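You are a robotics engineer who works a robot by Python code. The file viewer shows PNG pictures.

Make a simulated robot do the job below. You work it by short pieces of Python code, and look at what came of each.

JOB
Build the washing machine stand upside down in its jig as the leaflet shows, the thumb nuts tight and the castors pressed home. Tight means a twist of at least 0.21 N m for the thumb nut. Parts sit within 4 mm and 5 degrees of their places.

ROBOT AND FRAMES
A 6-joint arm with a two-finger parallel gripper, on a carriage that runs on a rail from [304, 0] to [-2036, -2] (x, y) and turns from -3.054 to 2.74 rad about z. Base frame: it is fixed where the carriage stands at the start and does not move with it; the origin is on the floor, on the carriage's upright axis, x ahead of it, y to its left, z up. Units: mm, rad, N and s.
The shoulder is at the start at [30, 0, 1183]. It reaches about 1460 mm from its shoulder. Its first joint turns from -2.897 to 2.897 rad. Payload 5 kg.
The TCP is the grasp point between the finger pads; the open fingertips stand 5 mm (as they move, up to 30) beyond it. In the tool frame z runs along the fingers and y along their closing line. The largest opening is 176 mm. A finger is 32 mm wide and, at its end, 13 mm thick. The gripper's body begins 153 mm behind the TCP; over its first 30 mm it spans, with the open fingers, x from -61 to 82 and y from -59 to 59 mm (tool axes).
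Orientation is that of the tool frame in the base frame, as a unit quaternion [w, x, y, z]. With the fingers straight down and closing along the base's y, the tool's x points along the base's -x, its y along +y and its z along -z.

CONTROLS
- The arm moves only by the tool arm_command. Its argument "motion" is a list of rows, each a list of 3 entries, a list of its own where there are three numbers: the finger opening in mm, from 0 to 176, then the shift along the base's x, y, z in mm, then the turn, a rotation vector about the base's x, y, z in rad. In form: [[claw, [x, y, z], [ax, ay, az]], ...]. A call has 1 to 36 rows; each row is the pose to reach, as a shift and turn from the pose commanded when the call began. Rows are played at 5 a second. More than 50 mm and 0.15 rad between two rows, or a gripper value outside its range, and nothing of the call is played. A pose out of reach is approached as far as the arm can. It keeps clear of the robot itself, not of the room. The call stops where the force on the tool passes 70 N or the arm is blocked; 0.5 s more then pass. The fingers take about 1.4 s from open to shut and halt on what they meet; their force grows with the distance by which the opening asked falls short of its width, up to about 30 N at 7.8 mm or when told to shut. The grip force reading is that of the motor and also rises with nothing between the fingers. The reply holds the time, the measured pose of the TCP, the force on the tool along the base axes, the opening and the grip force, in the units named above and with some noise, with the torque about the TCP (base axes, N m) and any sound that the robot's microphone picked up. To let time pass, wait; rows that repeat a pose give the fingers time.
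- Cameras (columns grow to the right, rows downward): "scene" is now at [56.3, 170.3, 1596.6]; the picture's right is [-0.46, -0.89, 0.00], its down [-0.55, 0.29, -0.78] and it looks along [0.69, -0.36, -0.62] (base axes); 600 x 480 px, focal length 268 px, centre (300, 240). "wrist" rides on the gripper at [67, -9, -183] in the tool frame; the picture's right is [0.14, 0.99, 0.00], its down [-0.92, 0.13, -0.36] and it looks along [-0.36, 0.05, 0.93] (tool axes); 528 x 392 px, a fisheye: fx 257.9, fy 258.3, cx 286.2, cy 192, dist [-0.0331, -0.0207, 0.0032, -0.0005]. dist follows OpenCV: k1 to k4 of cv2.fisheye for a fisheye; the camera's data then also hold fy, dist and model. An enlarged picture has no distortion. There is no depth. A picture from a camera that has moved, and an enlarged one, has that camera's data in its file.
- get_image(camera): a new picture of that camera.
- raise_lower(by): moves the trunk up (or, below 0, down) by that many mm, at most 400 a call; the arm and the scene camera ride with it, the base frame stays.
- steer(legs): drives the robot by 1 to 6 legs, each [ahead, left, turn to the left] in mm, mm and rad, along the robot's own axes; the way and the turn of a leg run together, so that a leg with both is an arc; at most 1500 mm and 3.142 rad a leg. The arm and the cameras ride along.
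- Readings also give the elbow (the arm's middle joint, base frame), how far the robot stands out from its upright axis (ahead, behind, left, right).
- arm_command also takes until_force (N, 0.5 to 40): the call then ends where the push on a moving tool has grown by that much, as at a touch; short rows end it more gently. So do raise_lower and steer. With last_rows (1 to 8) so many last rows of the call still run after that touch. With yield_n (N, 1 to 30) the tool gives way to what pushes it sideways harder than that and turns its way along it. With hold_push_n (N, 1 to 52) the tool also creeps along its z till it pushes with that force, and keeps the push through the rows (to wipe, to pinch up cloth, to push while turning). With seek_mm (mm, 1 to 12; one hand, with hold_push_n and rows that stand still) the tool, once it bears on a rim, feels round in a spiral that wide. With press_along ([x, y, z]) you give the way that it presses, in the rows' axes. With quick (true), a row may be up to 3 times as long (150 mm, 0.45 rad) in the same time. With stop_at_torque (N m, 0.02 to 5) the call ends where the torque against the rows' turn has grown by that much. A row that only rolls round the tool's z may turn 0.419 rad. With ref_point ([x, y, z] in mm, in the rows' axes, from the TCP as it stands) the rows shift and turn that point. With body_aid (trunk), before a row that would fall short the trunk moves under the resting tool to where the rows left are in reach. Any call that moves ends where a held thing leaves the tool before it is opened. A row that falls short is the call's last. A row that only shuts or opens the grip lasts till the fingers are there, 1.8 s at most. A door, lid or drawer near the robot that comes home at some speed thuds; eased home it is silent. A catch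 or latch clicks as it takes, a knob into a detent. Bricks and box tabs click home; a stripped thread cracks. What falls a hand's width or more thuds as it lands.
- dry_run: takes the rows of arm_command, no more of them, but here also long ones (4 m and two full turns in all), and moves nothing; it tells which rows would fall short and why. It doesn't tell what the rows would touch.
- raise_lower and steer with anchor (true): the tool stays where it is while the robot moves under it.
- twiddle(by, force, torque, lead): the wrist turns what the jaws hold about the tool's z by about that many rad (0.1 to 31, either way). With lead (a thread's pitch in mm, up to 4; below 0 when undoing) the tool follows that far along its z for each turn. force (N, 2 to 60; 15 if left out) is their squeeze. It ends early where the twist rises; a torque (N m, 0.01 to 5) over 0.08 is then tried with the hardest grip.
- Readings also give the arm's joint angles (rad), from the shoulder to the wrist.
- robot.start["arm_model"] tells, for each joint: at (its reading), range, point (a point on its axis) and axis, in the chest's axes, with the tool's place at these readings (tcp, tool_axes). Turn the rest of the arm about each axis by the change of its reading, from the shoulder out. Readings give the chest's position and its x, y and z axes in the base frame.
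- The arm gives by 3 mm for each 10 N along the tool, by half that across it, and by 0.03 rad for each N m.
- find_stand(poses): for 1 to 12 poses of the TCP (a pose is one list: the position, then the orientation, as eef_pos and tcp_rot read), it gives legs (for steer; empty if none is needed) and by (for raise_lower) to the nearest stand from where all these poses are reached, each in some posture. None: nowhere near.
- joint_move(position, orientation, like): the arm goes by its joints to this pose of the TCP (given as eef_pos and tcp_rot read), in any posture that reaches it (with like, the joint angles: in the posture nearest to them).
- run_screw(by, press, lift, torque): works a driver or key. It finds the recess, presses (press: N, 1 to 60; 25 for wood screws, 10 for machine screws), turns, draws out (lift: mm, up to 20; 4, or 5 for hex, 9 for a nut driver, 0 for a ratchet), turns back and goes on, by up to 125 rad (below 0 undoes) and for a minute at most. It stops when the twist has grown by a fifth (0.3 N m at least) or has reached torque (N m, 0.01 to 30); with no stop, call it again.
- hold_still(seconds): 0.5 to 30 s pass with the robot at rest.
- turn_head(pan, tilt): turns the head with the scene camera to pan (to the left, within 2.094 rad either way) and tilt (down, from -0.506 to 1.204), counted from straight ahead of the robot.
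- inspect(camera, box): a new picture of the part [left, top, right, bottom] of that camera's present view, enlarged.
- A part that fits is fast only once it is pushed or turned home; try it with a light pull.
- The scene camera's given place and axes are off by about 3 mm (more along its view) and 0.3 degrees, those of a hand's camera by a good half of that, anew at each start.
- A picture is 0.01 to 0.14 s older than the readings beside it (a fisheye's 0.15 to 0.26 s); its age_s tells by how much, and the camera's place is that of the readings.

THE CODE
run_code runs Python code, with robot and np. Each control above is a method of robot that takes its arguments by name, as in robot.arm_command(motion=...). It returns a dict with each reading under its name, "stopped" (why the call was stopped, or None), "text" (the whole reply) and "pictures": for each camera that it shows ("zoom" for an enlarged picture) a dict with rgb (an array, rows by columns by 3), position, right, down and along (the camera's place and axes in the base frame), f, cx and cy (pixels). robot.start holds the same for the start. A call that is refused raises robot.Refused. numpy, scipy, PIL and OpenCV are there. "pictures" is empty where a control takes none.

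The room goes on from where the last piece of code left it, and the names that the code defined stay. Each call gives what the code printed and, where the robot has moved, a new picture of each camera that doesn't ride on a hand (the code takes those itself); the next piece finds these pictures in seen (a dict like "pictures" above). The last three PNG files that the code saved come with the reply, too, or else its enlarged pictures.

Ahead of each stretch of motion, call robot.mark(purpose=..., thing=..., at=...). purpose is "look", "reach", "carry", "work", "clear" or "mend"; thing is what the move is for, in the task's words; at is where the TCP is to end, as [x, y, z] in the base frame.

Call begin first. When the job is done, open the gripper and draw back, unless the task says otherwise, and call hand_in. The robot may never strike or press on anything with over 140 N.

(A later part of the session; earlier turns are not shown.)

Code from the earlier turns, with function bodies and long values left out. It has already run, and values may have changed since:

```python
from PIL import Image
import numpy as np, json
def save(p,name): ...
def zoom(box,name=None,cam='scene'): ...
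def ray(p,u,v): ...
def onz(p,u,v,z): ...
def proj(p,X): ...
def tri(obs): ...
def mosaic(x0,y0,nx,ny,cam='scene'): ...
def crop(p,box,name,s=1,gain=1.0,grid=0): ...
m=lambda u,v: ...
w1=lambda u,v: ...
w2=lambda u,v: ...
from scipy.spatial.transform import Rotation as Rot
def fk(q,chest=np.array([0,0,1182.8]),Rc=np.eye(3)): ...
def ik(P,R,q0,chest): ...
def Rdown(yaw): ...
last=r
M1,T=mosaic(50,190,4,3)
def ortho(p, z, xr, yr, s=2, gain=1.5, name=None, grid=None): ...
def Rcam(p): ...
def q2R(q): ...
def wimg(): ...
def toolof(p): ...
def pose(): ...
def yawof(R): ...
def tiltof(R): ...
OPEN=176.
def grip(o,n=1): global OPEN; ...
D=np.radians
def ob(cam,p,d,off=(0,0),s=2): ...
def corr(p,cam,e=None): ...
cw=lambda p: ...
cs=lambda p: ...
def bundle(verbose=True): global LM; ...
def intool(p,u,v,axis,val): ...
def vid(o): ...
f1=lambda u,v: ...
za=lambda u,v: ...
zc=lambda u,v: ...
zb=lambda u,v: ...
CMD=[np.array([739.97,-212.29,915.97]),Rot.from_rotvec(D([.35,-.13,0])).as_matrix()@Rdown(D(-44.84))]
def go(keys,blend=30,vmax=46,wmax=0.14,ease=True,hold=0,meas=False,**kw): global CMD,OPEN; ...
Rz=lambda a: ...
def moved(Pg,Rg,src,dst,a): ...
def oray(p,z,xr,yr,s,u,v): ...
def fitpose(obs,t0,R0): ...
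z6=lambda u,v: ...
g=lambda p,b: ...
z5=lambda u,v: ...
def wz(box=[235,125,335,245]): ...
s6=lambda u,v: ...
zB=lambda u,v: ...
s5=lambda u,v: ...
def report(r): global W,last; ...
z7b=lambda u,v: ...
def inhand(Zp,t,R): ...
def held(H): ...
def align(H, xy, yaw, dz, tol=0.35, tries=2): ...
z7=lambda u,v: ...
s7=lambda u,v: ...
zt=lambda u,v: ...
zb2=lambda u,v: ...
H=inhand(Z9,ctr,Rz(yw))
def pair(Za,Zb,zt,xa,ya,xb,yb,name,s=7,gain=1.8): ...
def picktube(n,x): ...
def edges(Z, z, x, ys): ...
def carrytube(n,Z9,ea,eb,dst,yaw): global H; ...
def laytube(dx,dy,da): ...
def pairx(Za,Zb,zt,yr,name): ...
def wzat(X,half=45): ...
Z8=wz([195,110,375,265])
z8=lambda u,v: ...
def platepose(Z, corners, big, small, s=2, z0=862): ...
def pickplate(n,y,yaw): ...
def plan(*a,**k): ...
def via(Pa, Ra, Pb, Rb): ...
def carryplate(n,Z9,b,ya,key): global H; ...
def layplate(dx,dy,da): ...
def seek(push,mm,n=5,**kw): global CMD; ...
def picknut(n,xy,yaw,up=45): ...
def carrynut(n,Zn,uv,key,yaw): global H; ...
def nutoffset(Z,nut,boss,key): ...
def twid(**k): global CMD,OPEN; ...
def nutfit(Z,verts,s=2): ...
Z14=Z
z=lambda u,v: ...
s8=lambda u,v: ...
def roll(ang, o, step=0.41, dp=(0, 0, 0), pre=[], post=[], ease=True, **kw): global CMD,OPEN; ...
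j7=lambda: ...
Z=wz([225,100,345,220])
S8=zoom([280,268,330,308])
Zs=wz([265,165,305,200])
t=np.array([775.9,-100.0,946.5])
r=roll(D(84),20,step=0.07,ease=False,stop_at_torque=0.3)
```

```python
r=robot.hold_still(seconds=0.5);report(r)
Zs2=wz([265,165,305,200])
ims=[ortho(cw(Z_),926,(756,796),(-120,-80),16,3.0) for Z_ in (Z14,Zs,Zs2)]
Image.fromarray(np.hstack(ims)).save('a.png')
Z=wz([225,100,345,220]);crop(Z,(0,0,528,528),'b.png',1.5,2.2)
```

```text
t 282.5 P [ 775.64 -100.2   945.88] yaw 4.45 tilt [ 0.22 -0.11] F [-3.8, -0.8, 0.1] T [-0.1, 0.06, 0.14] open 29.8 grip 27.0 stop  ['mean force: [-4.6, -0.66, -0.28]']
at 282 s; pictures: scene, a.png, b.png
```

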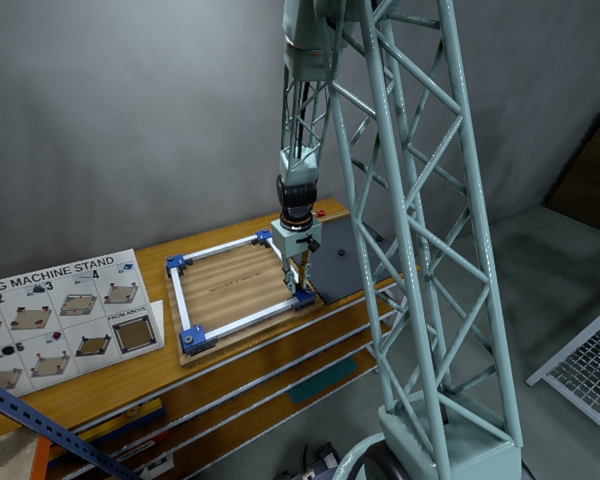

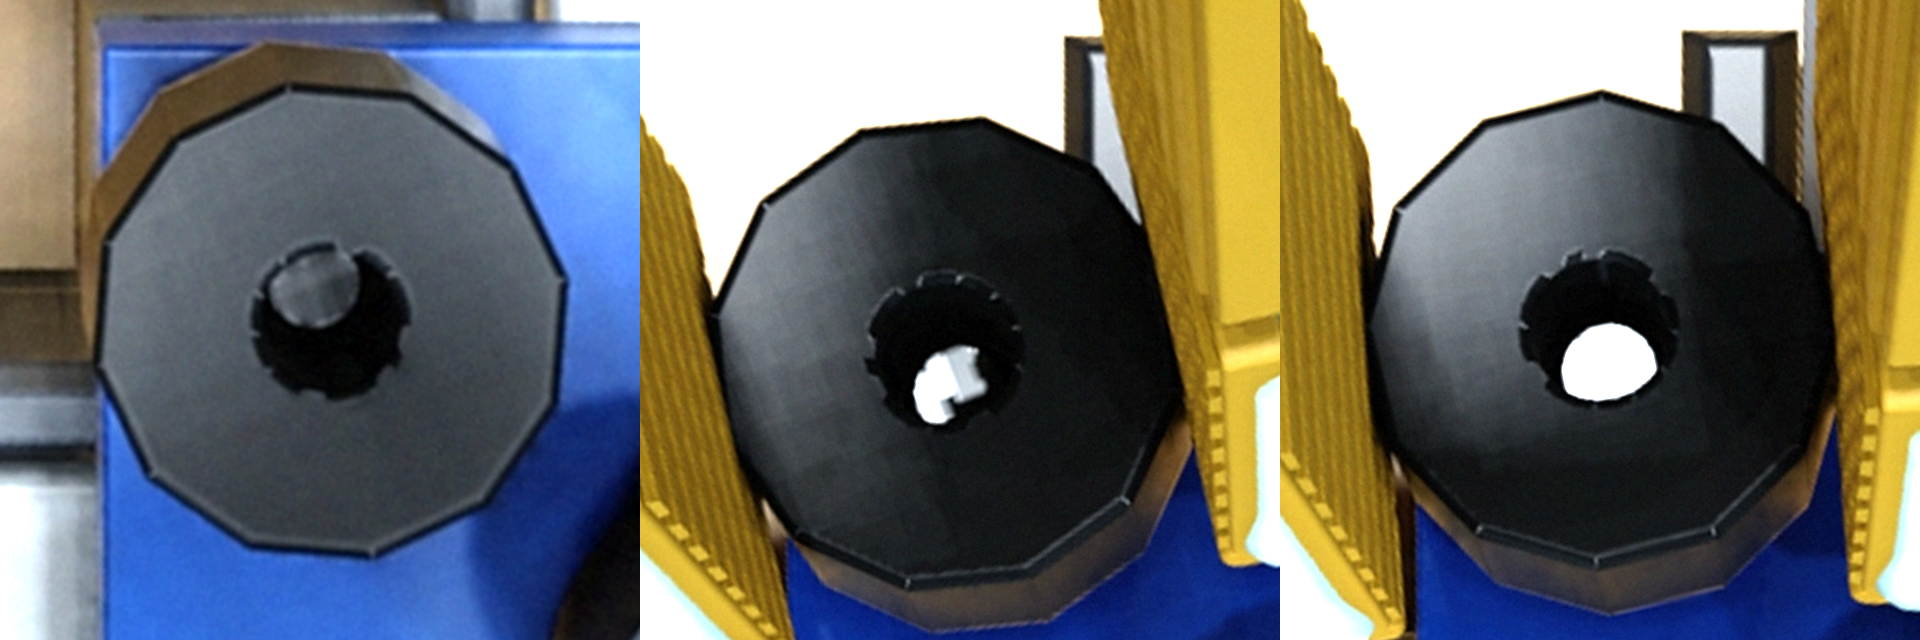

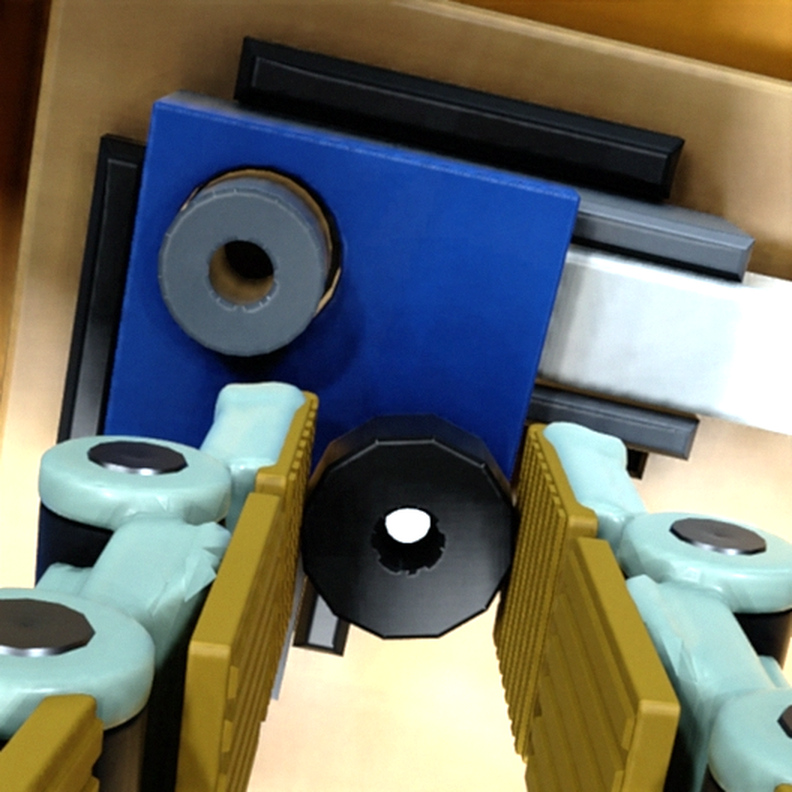

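```python
t=np.array([775.4,-100.2,946.5])
r=roll(-(D(75)-yawof(CMD[1])),37,pre=[37],dp=t-CMD[0],post=[20])
r=roll(D(70),20,step=0.05,ease=False,stop_at_torque=0.33)
Zs2=wz([265,165,305,200]);ortho(cw(Zs2),926,(756,796),(-120,-80),16,3.0,'a.png')
```

```text
t 285.6 P [776.14 -99.87 945.85] yaw 74.77 tilt [ 0.28 -0.13] F [-3.1, 1.0, -0.5] T [0.03, 0.04, 0.04] open 29.1 grip 24.1 stop  []
t 287.9 P [ 774.41 -101.36  945.57] yaw 59.09 tilt [0.34 0.01] F [-0.1, 1.5, 0.3] T [-0.03, -0.04, -0.05] open 27.6 grip 27.7 stop stopped in row 7: the torque grew by the amount asked; the commanded pose is now the measu []
at 288 s; pictures: scene, a.png
```

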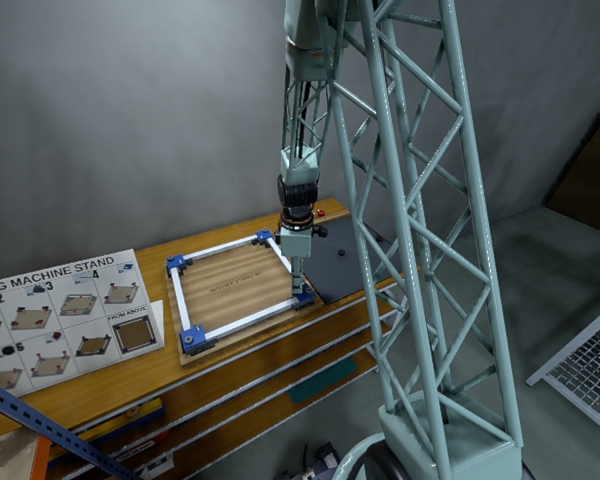

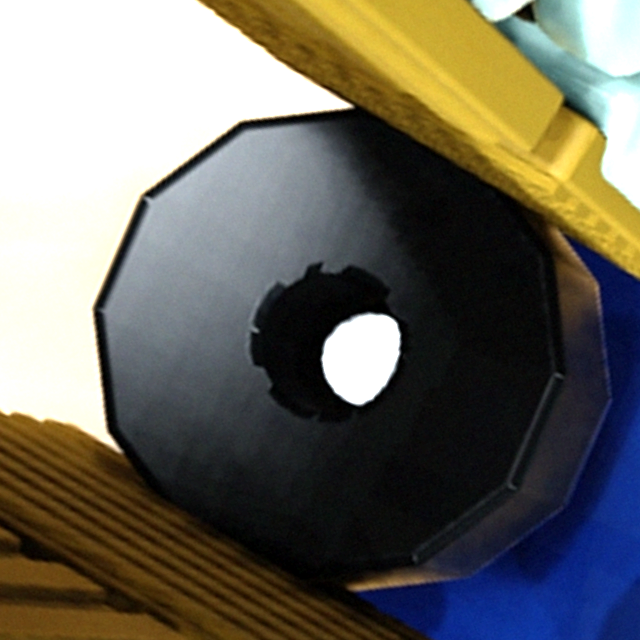

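```python
# tray rim height from two views of its left side
for zz in (858,860,862,864,866):
    print(zz,onz(cw(Z8),500/2,183/2,zz)[1],onz(cs(M1),1400+(175)/2,50+768/2,zz)[1])
robot.mark(purpose='clear',thing='thumb nut 1',at=[775,-101,980])
r=grip(40)
Zn=picknut(2,(899.6,-371.0),105,up=32)
```

```text
858 -180.74231663166387 -189.5001835457634
860 -180.51255348343764 -188.51816227371327
862 -180.2827903352114 -187.53614100166308
864 -180.05302718698516 -186.55411972961295
866 -179.8232640387589 -185.57209845756276
t 288.4 P [ 774.47 -101.36  945.53] yaw 59.09 tilt [0.31 0.02] F [0.4, -0.5, -0.2] T [0.04, 0.02, 0.02] open 40.0 grip 0.2 stop  ['mean force: [-0.35, 0.07, -0.11]']
t 291.7 P [ 900.39 -371.86  895.25] yaw 105.06 tilt [0.23 0.19] F [0.7, -0.5, -0.3] T [0.03, -0.02, 0.02] open 42.1 grip 0.1 stop  []
   err [ 0.79 -0.86  0.95] [0.23 0.19 0.06]
t 292.4 P [ 900.52 -371.95  895.04] yaw 105.06 tilt [0.24 0.18] F [0.3, 0.3, -0.4] T [0.0, -0.03, -0.03] open 28.7 grip 23.8 stop  ['mean force: [-0.05, 0.09, -0.12]']
at 292 s; pictures: scene, a.png
```

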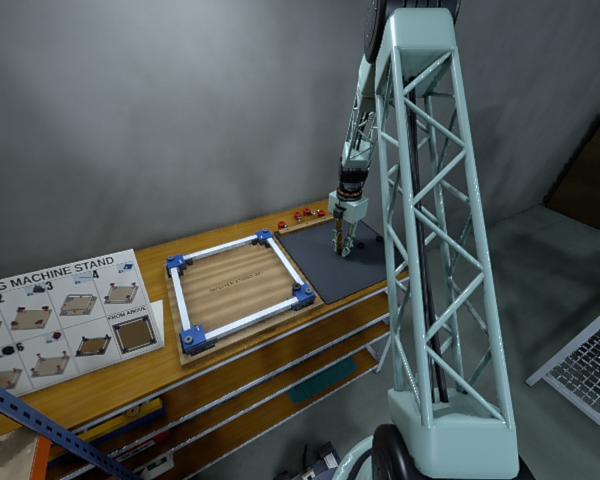

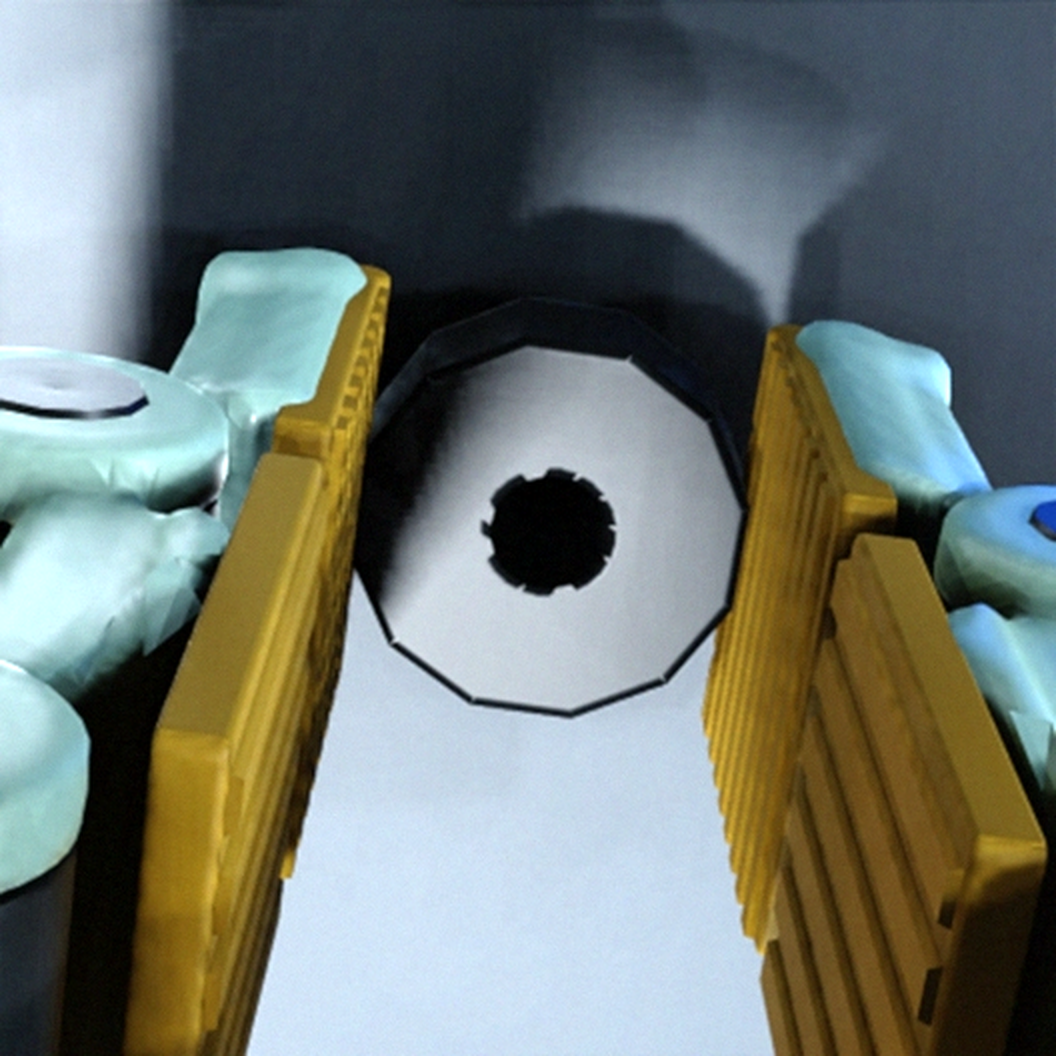

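```python
Z11=carrynut(2,Zn,(550,532),'FR',157)
Wc=wzat((1215,-340,870),70);crop(Wc,(0,0,528,528),'b.png',1.5,1.5)
```

```text
nut in tool [ 0.18  0.22 21.74]
t 295.7 P [1096.88 -100.34  964.57] yaw 157.23 tilt [ 0.02 -0.03] F [0.4, 0.4, -0.1] T [-0.01, 0.03, 0.01] open 28.7 grip 24.1 stop  ['mean force: [-0.02, 0.24, -0.36]']
   err [-0.24  0.19  1.33] [ 0.02 -0.03  0.23]
[1096.97 -100.6   942.83]
at 296 s; pictures: scene, a.png, b.png
```

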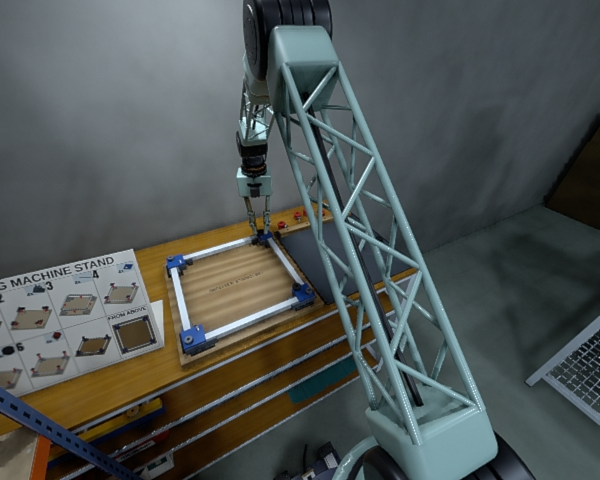

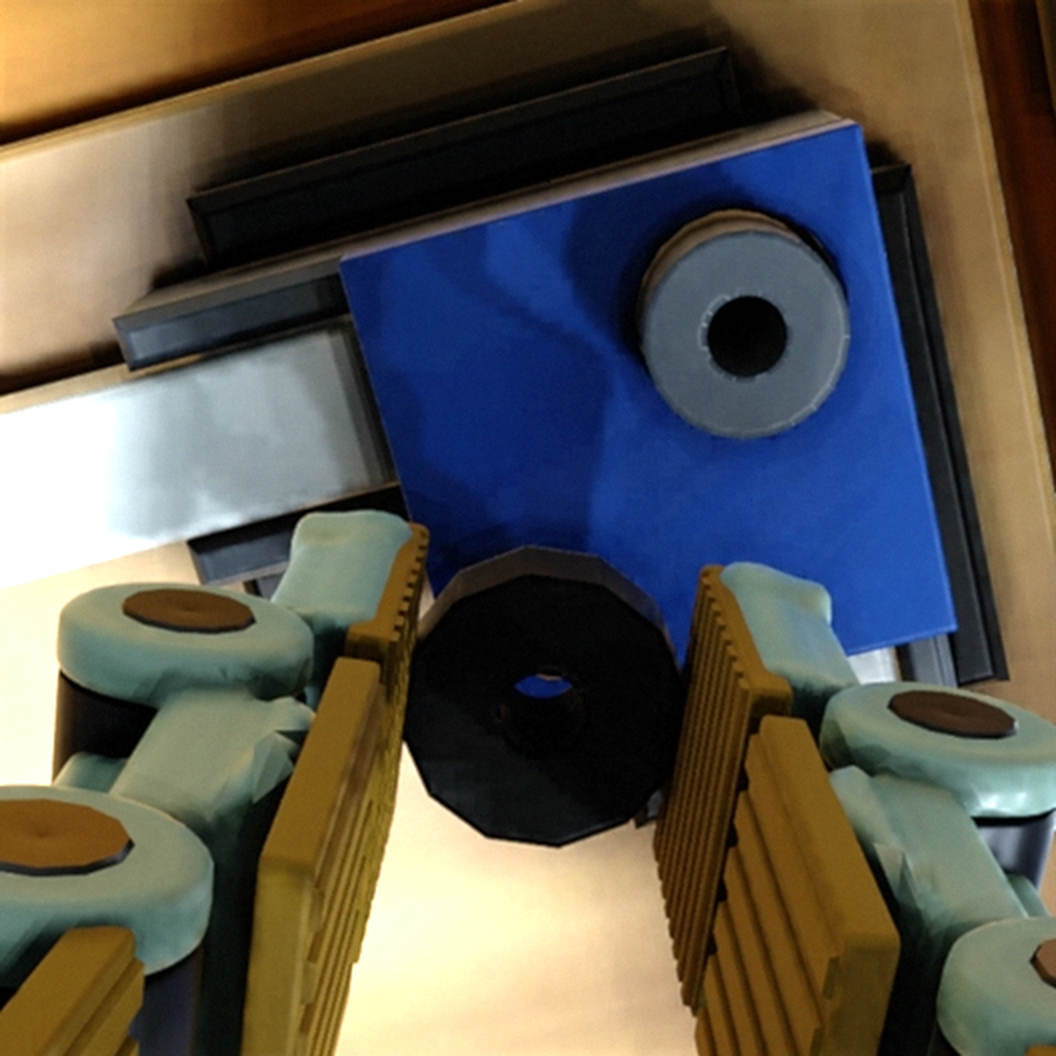

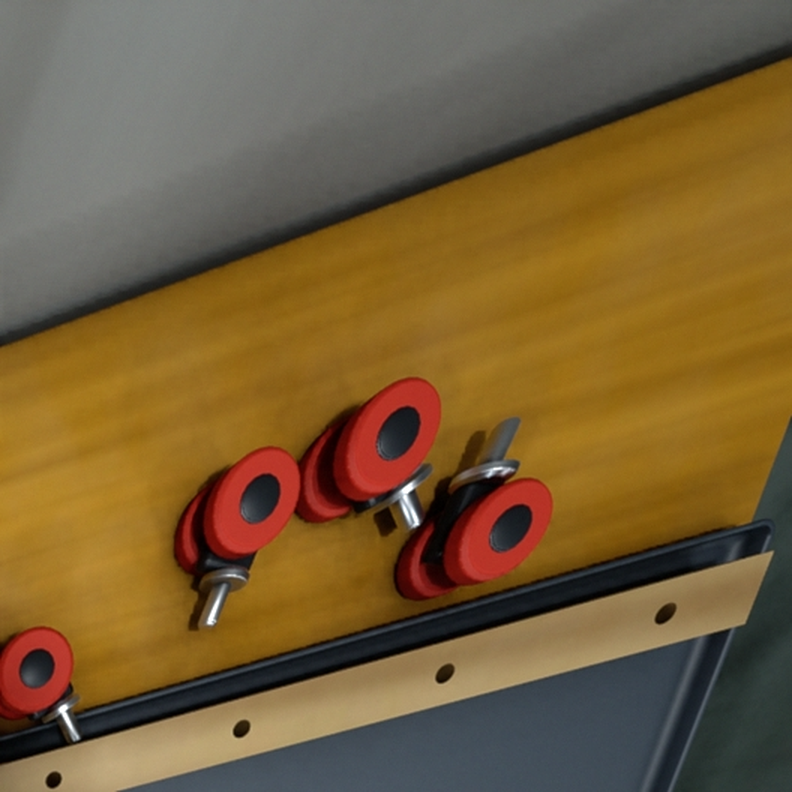

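```python
WC_FR=Wc; WC_FRb=[wzat(X,30) for X in [(1180,-240,870),(1215,-330,870),(1225,-400,870),(1200,-450,870)]]
def setnut(Z11,nut,boss,key):
    d,stud=nutoffset(Z11,nut,boss,key);assert np.abs(d).max()<5
    p=CMD[0]+[d[0],d[1],0]
    r=go([(p+[0,0,-2],None,None,3),(p+[0,0,-17],None,None)],vmax=3,blend=1,ease=False,until_force=3);print(held(H)[0])
    Z=wz([225,100,345,220]);crop(Z,(0,0,528,528),'a.png',1.5,2.2);return Z
Z12=setnut(Z11,(542,712),(746,336),'FR')
```

```text
nut [1097.34 -100.45  942.83] boss [1125.18 -130.25  920.  ] stud [1096.08 -101.15  920.  ]
t 297.3 P [1097.17 -100.83  954.34] yaw 157.09 tilt [-0.03 -0.14] F [0.5, 0.4, -0.1] T [-0.05, 0.01, 0.02] open 28.7 grip 29.0 stop stopped in row 5: the force on the tool changed by as much as was asked; the commanded pos []
   err [0. 0. 0.] [0. 0. 0.]
[1097.31 -101.11  932.59]
at 297 s; pictures: scene, a.png
```

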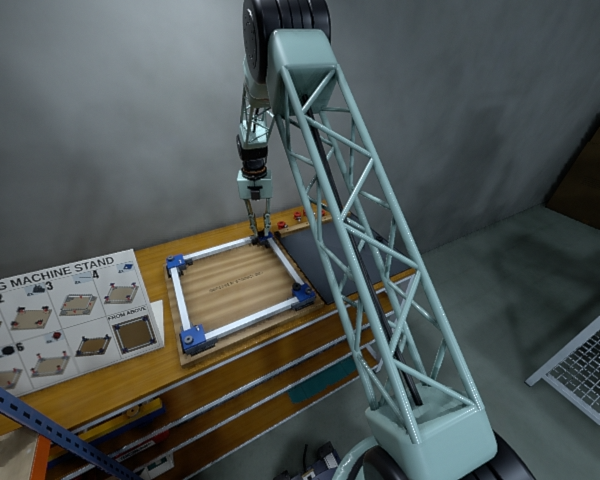

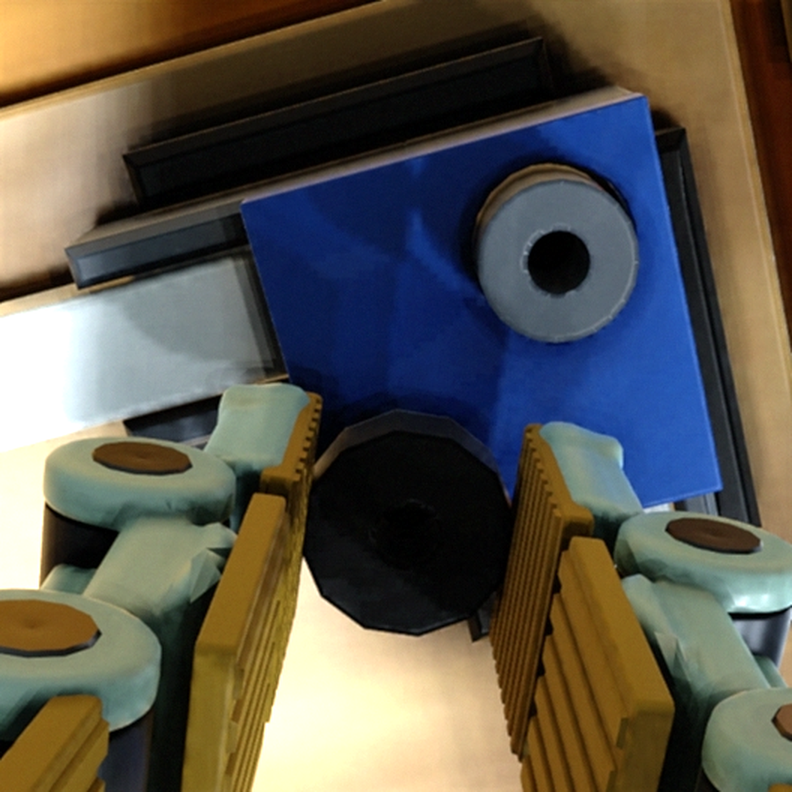

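```python
d,stud=nutoffset(Z12,(407*2/1.5,534*2/1.5),(558*2/1.5,262*2/1.5),'FR');print(d)
Zs=wz([265,165,305,200]);crop(Zs,(0,0,528,528),'a.png',1.5,9.0)
S8=zoom([243,222,283,254]);crop(S8,(0,0,600,480),'b.png',1.5,3.0)
```

```text
nut [1097.66 -101.03  932.59] boss [1125.93 -129.78  920.  ] stud [1096.83 -100.68  920.  ]
[-0.82  0.34]
at 297 s; pictures: a.png, b.png
```

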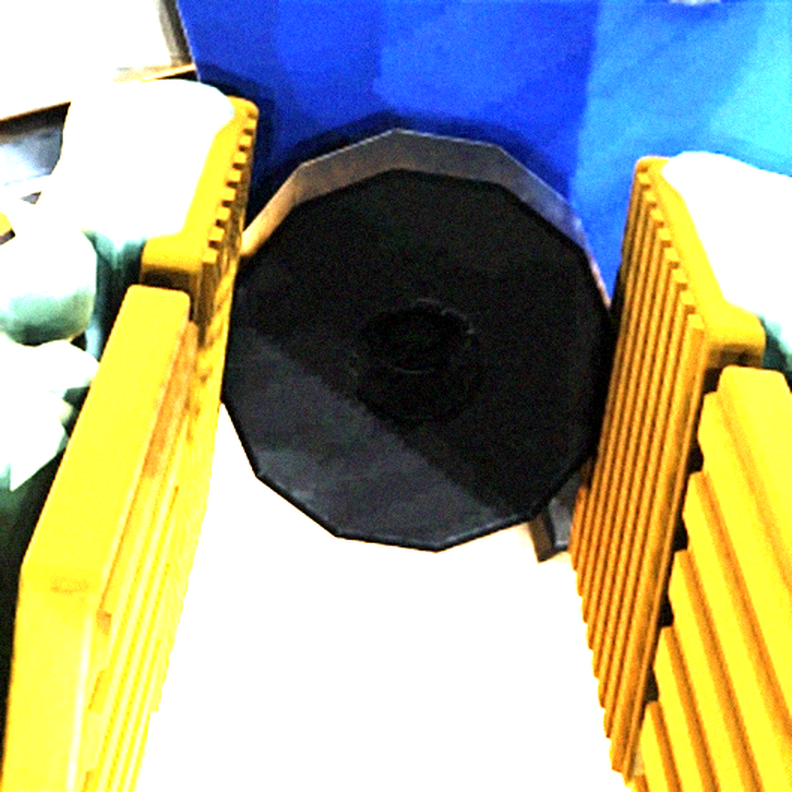

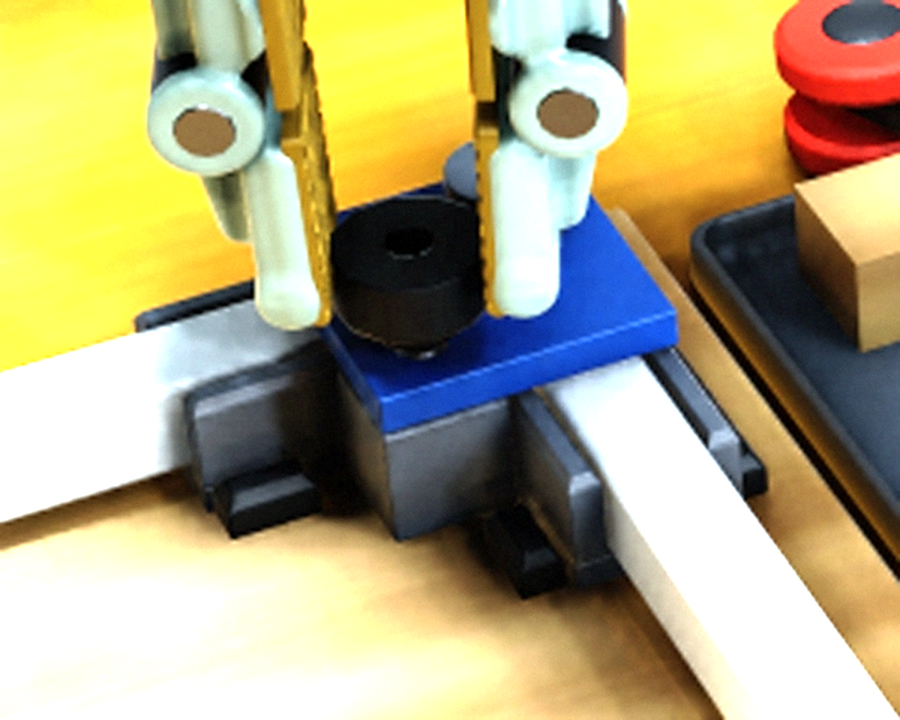

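```python
robot.mark(purpose='work',thing='thumb nut 2',at=[1097,-101,952])
r=roll(D(327),20,hold_push_n=3,stop_at_torque=0.15);CMD=list(pose());print(r['text'])
S8=zoom([243,222,283,254]);crop(S8,(0,0,600,480),'b.png',1.5,3.0)
Z=wz([225,100,345,220]);crop(Z,(0,0,528,528),'a.png',1.5,2.2)
```

```text
t 303.3 P [1097.07 -100.17  953.61] yaw -170.32 tilt [-0.14 -0.3 ] F [0.7, 2.2, 3.3] T [0.0, -0.04, 0.04] open 28.7 grip 28.3 stop  []
clock: 303.3
eef_pos: [1097.2, -100.7, 952.8]
tcp_rot: [0.001, 0.996, 0.085, 0.003]
contact_force: [0.7, 2.2, 3.3]
wrist_torque: [0.0, -0.04, 0.04]
opening: 28.7
grip_force: 28.3
joint angles: [0.11, 0.85, 0.0, 1.482, -0.002, 0.805, 2.861]
elbow: [722.5, -56.5, 1578.0]
joints allow a turn about the tool's z of: [0.175, -5.76]
trunk travel left (down, up): [-150.0, 200.0]
robot x, y, heading: [177.8, -1.0, -0.005]
stands out: [1002.0, 2448.0, 359.0, 247.0]
chest position: [182.4, 0.1, 1181.6]
chest axes: [[1.0, -0.0017, 0.0001], [0.0017, 1.0, -0.0001], [0.0, 0.0001, 1.0]]
head pan, tilt: [-0.48, 0.67]
at 303 s; pictures: scene, b.png, a.png
```

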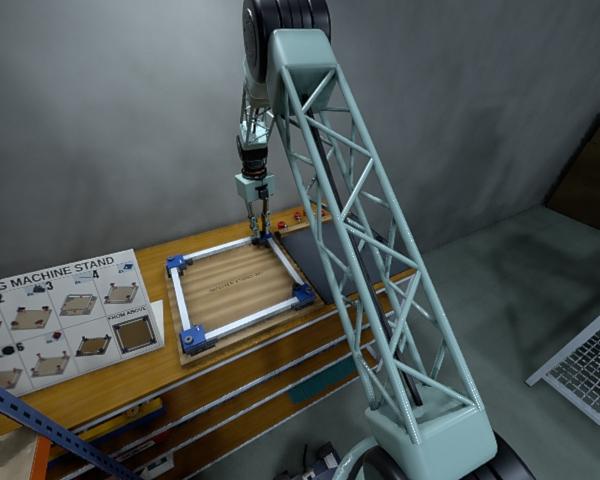

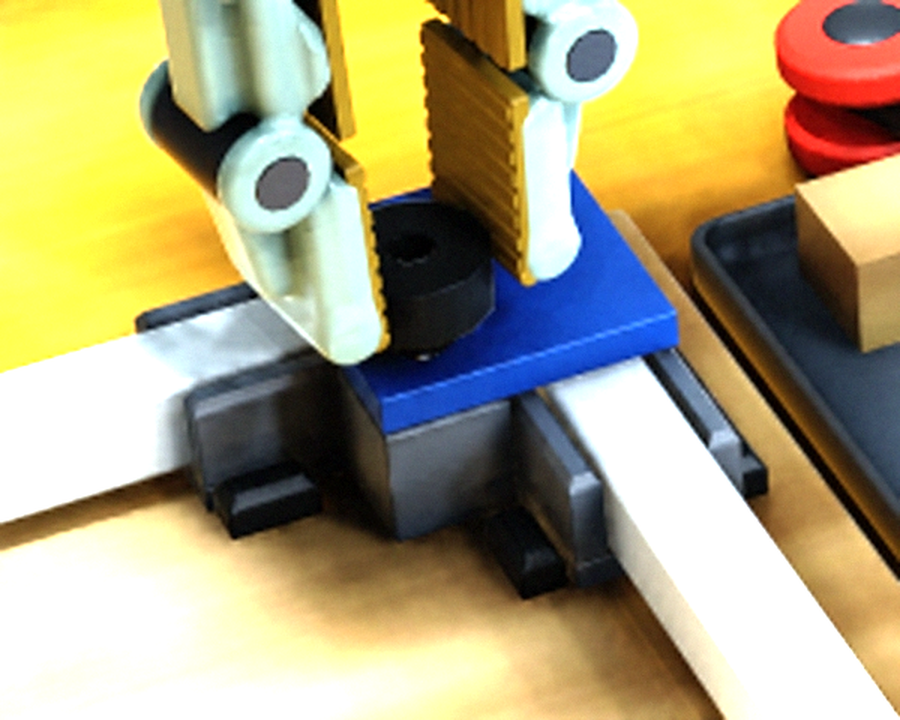

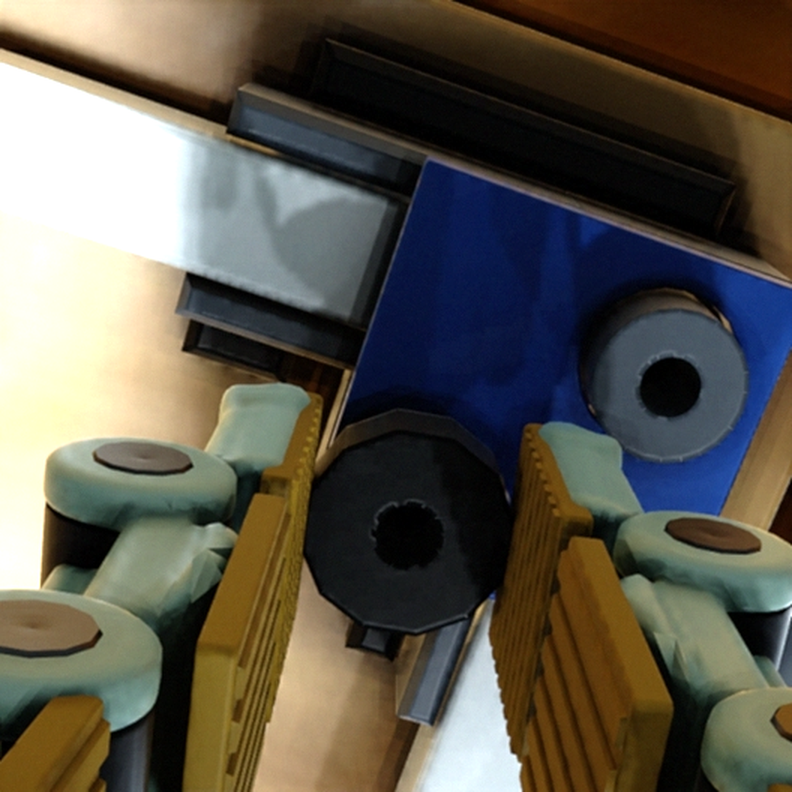

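```python
def rundown(xy,nmax=5,z=951.8):
    tot=0
    for i in range(nmax):
        t=np.array([xy[0],xy[1],z])
        roll(-(j7()+2.88),37,pre=[37],dp=t-CMD[0],post=[25.5]);a=j7()
        r=roll(2.88-a,25.5,dp=(0,0,-0.8),stop_at_torque=0.12);tot+=j7()-a
        if r['stopped']: break
    print('turned',tot);return r
r=rundown((1096.9,-100.6))
S8=zoom([243,222,283,254]);crop(S8,(0,0,600,480),'b.png',1.5,3.0)
Z=wz([225,100,345,220]);crop(Z,(0,0,528,528),'a.png',1.5,2.2)
```

```text
t 309.1 P [1096.4  -100.71  950.9 ] yaw 159.02 tilt [ 0.08 -0.19] F [1.4, 4.0, 0.2] T [0.08, -0.06, -0.03] open 29.0 grip 11.9 stop  []
t 313.5 P [1097.07 -100.54  950.24] yaw -172.09 tilt [-0.08  0.01] F [1.8, 1.0, -0.3] T [-0.1, -0.04, 0.05] open 28.2 grip 8.6 stop  []
t 319.0 P [1096.43  -99.73  950.68] yaw 159.13 tilt [ 0.4  -0.03] F [0.9, 2.0, 0.3] T [-0.04, 0.03, 0.02] open 29.6 grip 14.0 stop  []
t 323.4 P [1096.61 -100.79  948.34] yaw -172.24 tilt [-0.12  0.17] F [-0.6, 1.6, -0.6] T [-0.01, 0.05, 0.02] open 29.6 grip 13.8 stop  []
t 328.7 P [1095.81 -101.25  951.3 ] yaw 158.88 tilt [-0.17  0.12] F [0.0, 1.9, 1.1] T [-0.01, 0.01, 0.03] open 29.6 grip 12.2 stop  []
t 333.2 P [1096.49 -101.27  949.8 ] yaw -171.67 tilt [-0.19  0.2 ] F [1.6, 3.3, -0.2] T [0.06, -0.04, 0.04] open 29.6 grip 12.6 stop  []
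t 338.4 P [1096.88 -100.8   949.68] yaw 159.05 tilt [-0.06 -0.01] F [0.3, 2.1, -0.1] T [0.02, -0.02, -0.01] open 28.2 grip 6.5 stop  []
t 341.0 P [1096.86  -99.93  949.99] yaw 25.86 tilt [ 0.03 -0.57] F [-0.4, 0.7, 0.5] T [0.02, 0.01, -0.04] open 27.8 grip 7.0 stop stopped in row 7: the torque grew by the amount asked; the commanded pose is now the measu []
turned 19.669
at 341 s; pictures: scene, b.png, a.png
```

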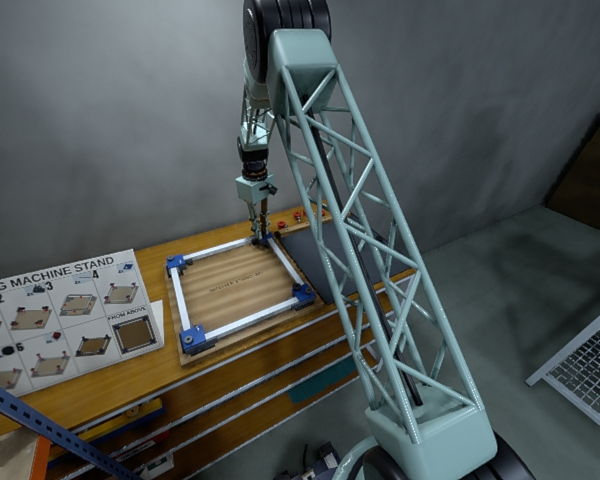

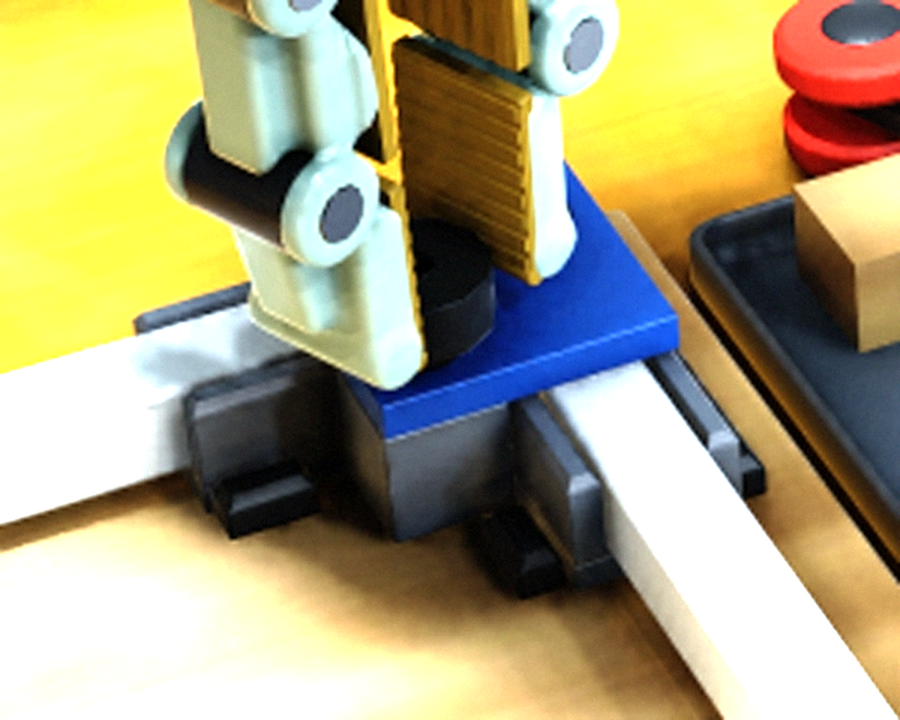

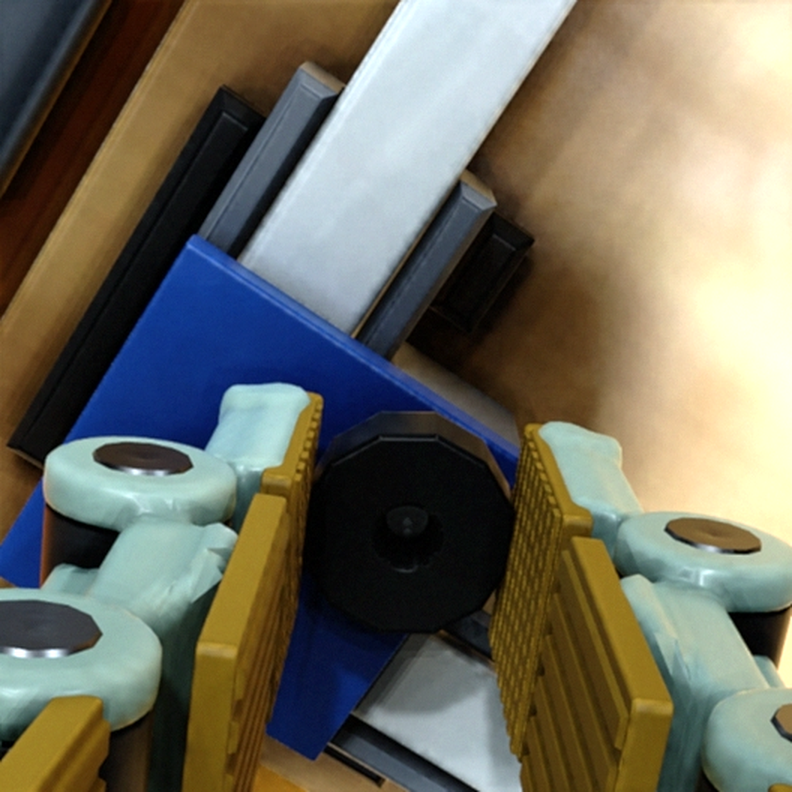

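```python
def tighten():
    a=j7();y0=yawof(pose()[1])
    grip(20)
    r=roll(min(2.6,2.9-a),20,step=0.11,ease=False,dp=(0,0,-0.3),stop_at_torque=0.33);print('turned deg',np.degrees(j7()-a));return r
Zs=wz([265,165,305,200])
r=tighten()
Zs2=wz([265,165,305,200])
Image.fromarray(np.hstack([ortho(cw(Z_),926,(1077,1117),(-121,-81),14,6.0) for Z_ in (Zs,Zs2)])).save('a.png')
S8=zoom([243,222,283,254]);crop(S8,(0,0,600,480),'b.png',1.5,3.0)
```

```text
t 341.5 P [1096.86  -99.93  949.99] yaw 25.86 tilt [ 0.03 -0.57] F [0.3, 0.0, -0.2] T [-0.02, -0.03, 0.04] open 27.8 grip 28.3 stop  ['mean force: [-0.35, -0.16, 0.11]']
t 346.2 P [1096.89  -99.75  950.22] yaw -43.92 tilt [-0.26 -0.55] F [0.7, 2.4, -0.5] T [0.02, -0.01, -0.08] open 27.8 grip 28.1 stop stopped in row 12: the torque grew by the amount asked; the commanded pose is now the meas []
turned deg 70.07273834449967
at 346 s; pictures: scene, a.png, b.png
```

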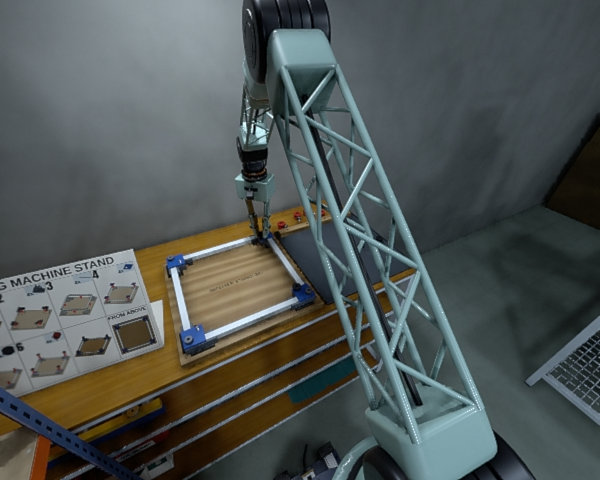

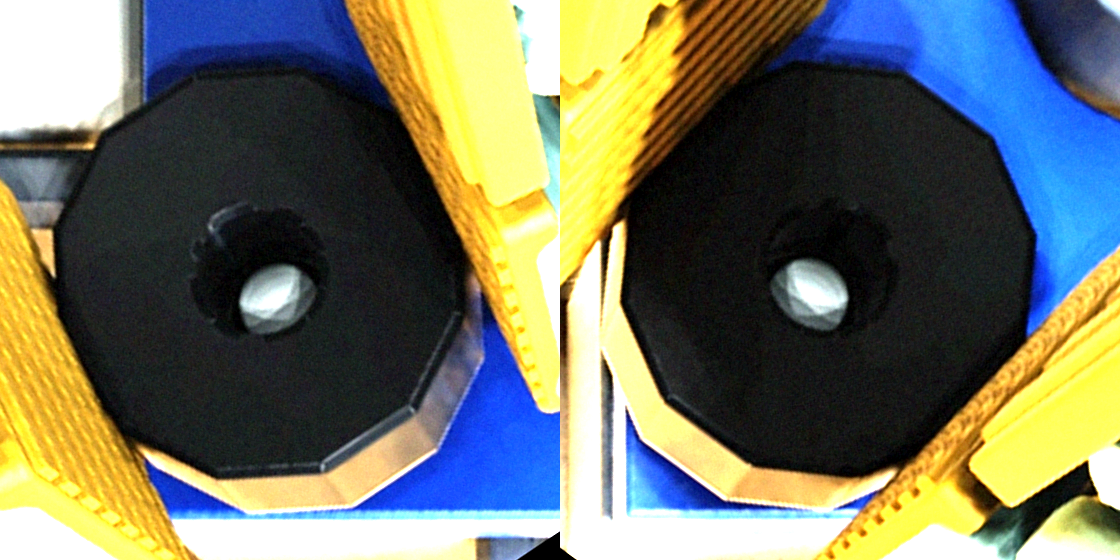

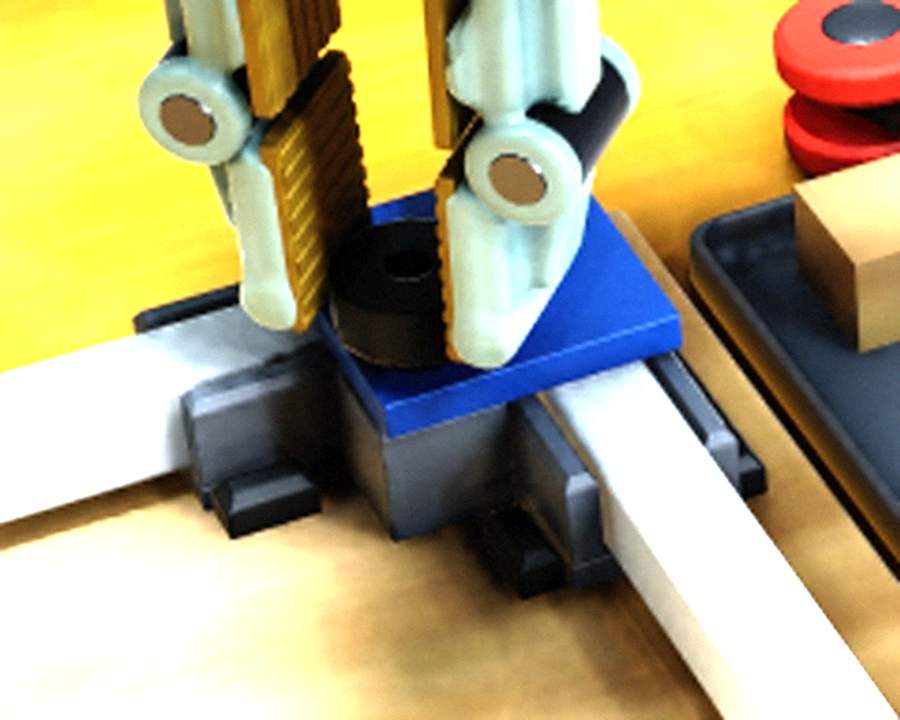

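```python
robot.mark(purpose='clear',thing='thumb nut 2',at=[1097,-100,980])
r=grip(40)
Zn=picknut(3,(898.8,-471.3),45,up=28)
Zr=wzat((899,-575,865),45);crop(Zr,(0,0,528,528),'b.png',1.5,2.5)
```

```text
t 346.8 P [1096.66 -100.78  949.75] yaw -43.31 tilt [-0.14 -0.57] F [-0.4, 0.2, 0.4] T [-0.03, 0.04, -0.01] open 40.3 grip 0.1 stop  ['mean force: [0.15, 1.02, 0.21]']
t 350.9 P [ 898.27 -470.7   892.94] yaw 45.52 tilt [0.3  0.21] F [-0.2, 0.1, -0.6] T [-0.02, 0.0, 0.03] open 41.5 grip 0.2 stop  []
   err [-0.53  0.6  -1.36] [0.3  0.21 0.52]
t 351.6 P [ 898.35 -470.69  892.64] yaw 45.53 tilt [0.3  0.22] F [0.0, 0.5, 0.9] T [-0.01, 0.01, -0.02] open 30.0 grip 27.8 stop  ['mean force: [0.09, 0.05, 0.1]']
at 352 s; pictures: scene, a.png, b.png
```

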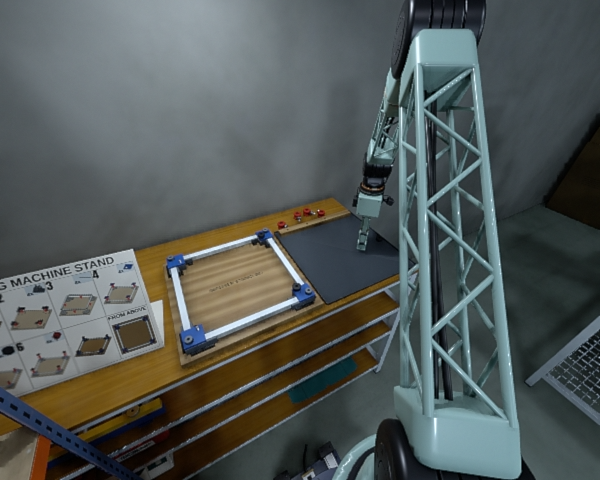

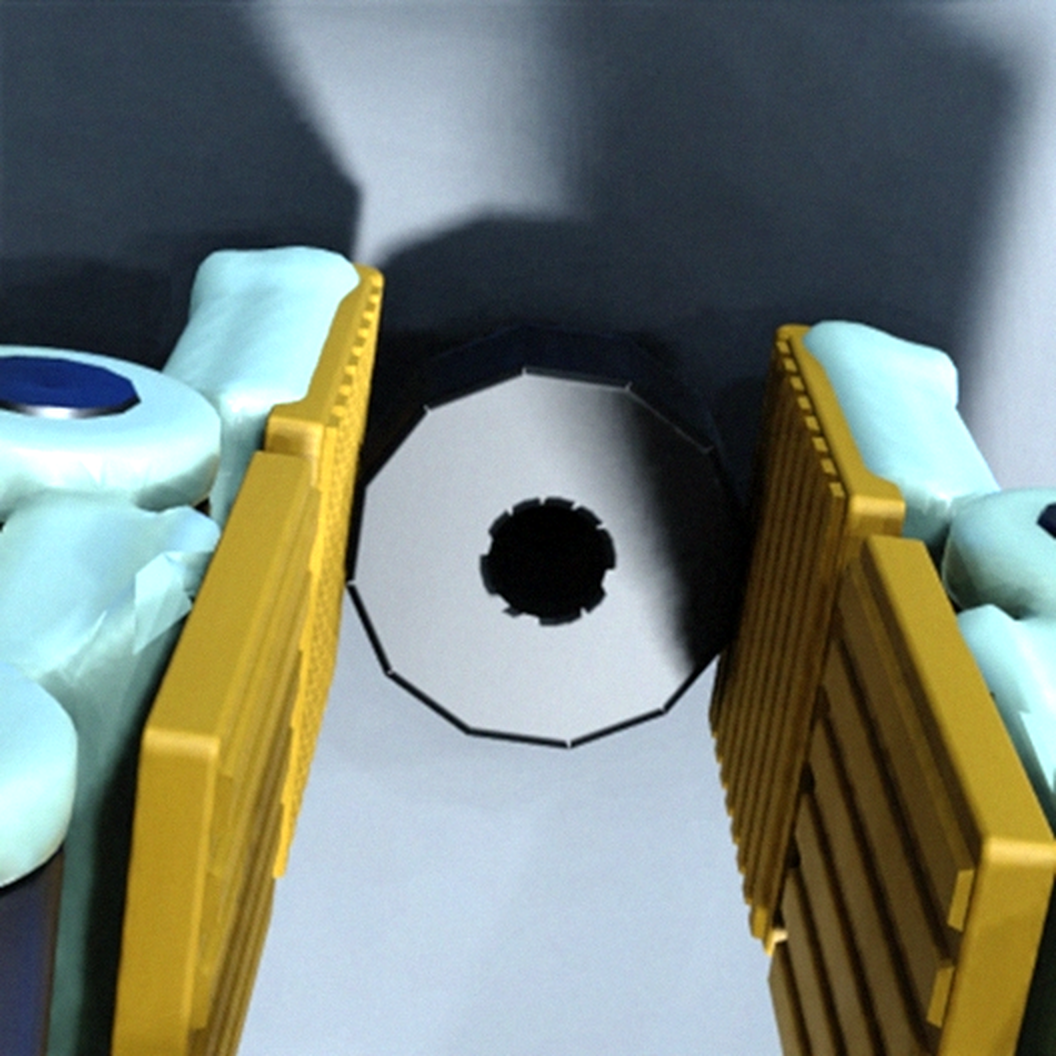

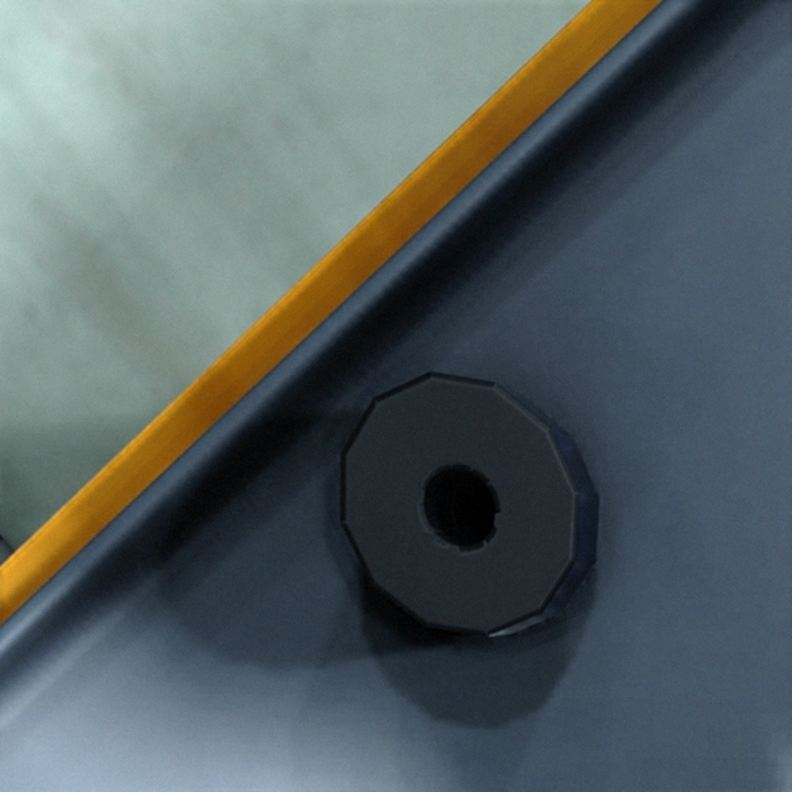

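```python
c=cw(Zr);print('nutD',onz(c,459/1.5,507/1.5,873.3),'rim',[onz(c,350/1.5,313/1.5,zz) for zz in (860,865)])
Z11=carrynut(3,Zn,(548,561),'FL',177)
```

```text
nutD [ 900.16 -570.49  873.3 ] rim [array([ 898.56, -597.66,  860.  ]), array([ 897.62, -596.04,  865.  ])]
nut in tool [-1.25  0.27 19.34]
t 356.9 P [1096.7   221.28  960.83] yaw 177.43 tilt [ 0.17 -0.04] F [0.1, -0.4, -0.6] T [-0.01, 0.02, -0.03] open 30.0 grip 27.8 stop  ['mean force: [0.34, 0.12, -0.37]']
   err [-1.36 -0.72 -0.01] [ 0.17 -0.05  0.43]
[1095.46  221.13  941.49]
at 357 s; pictures: scene, a.png
```

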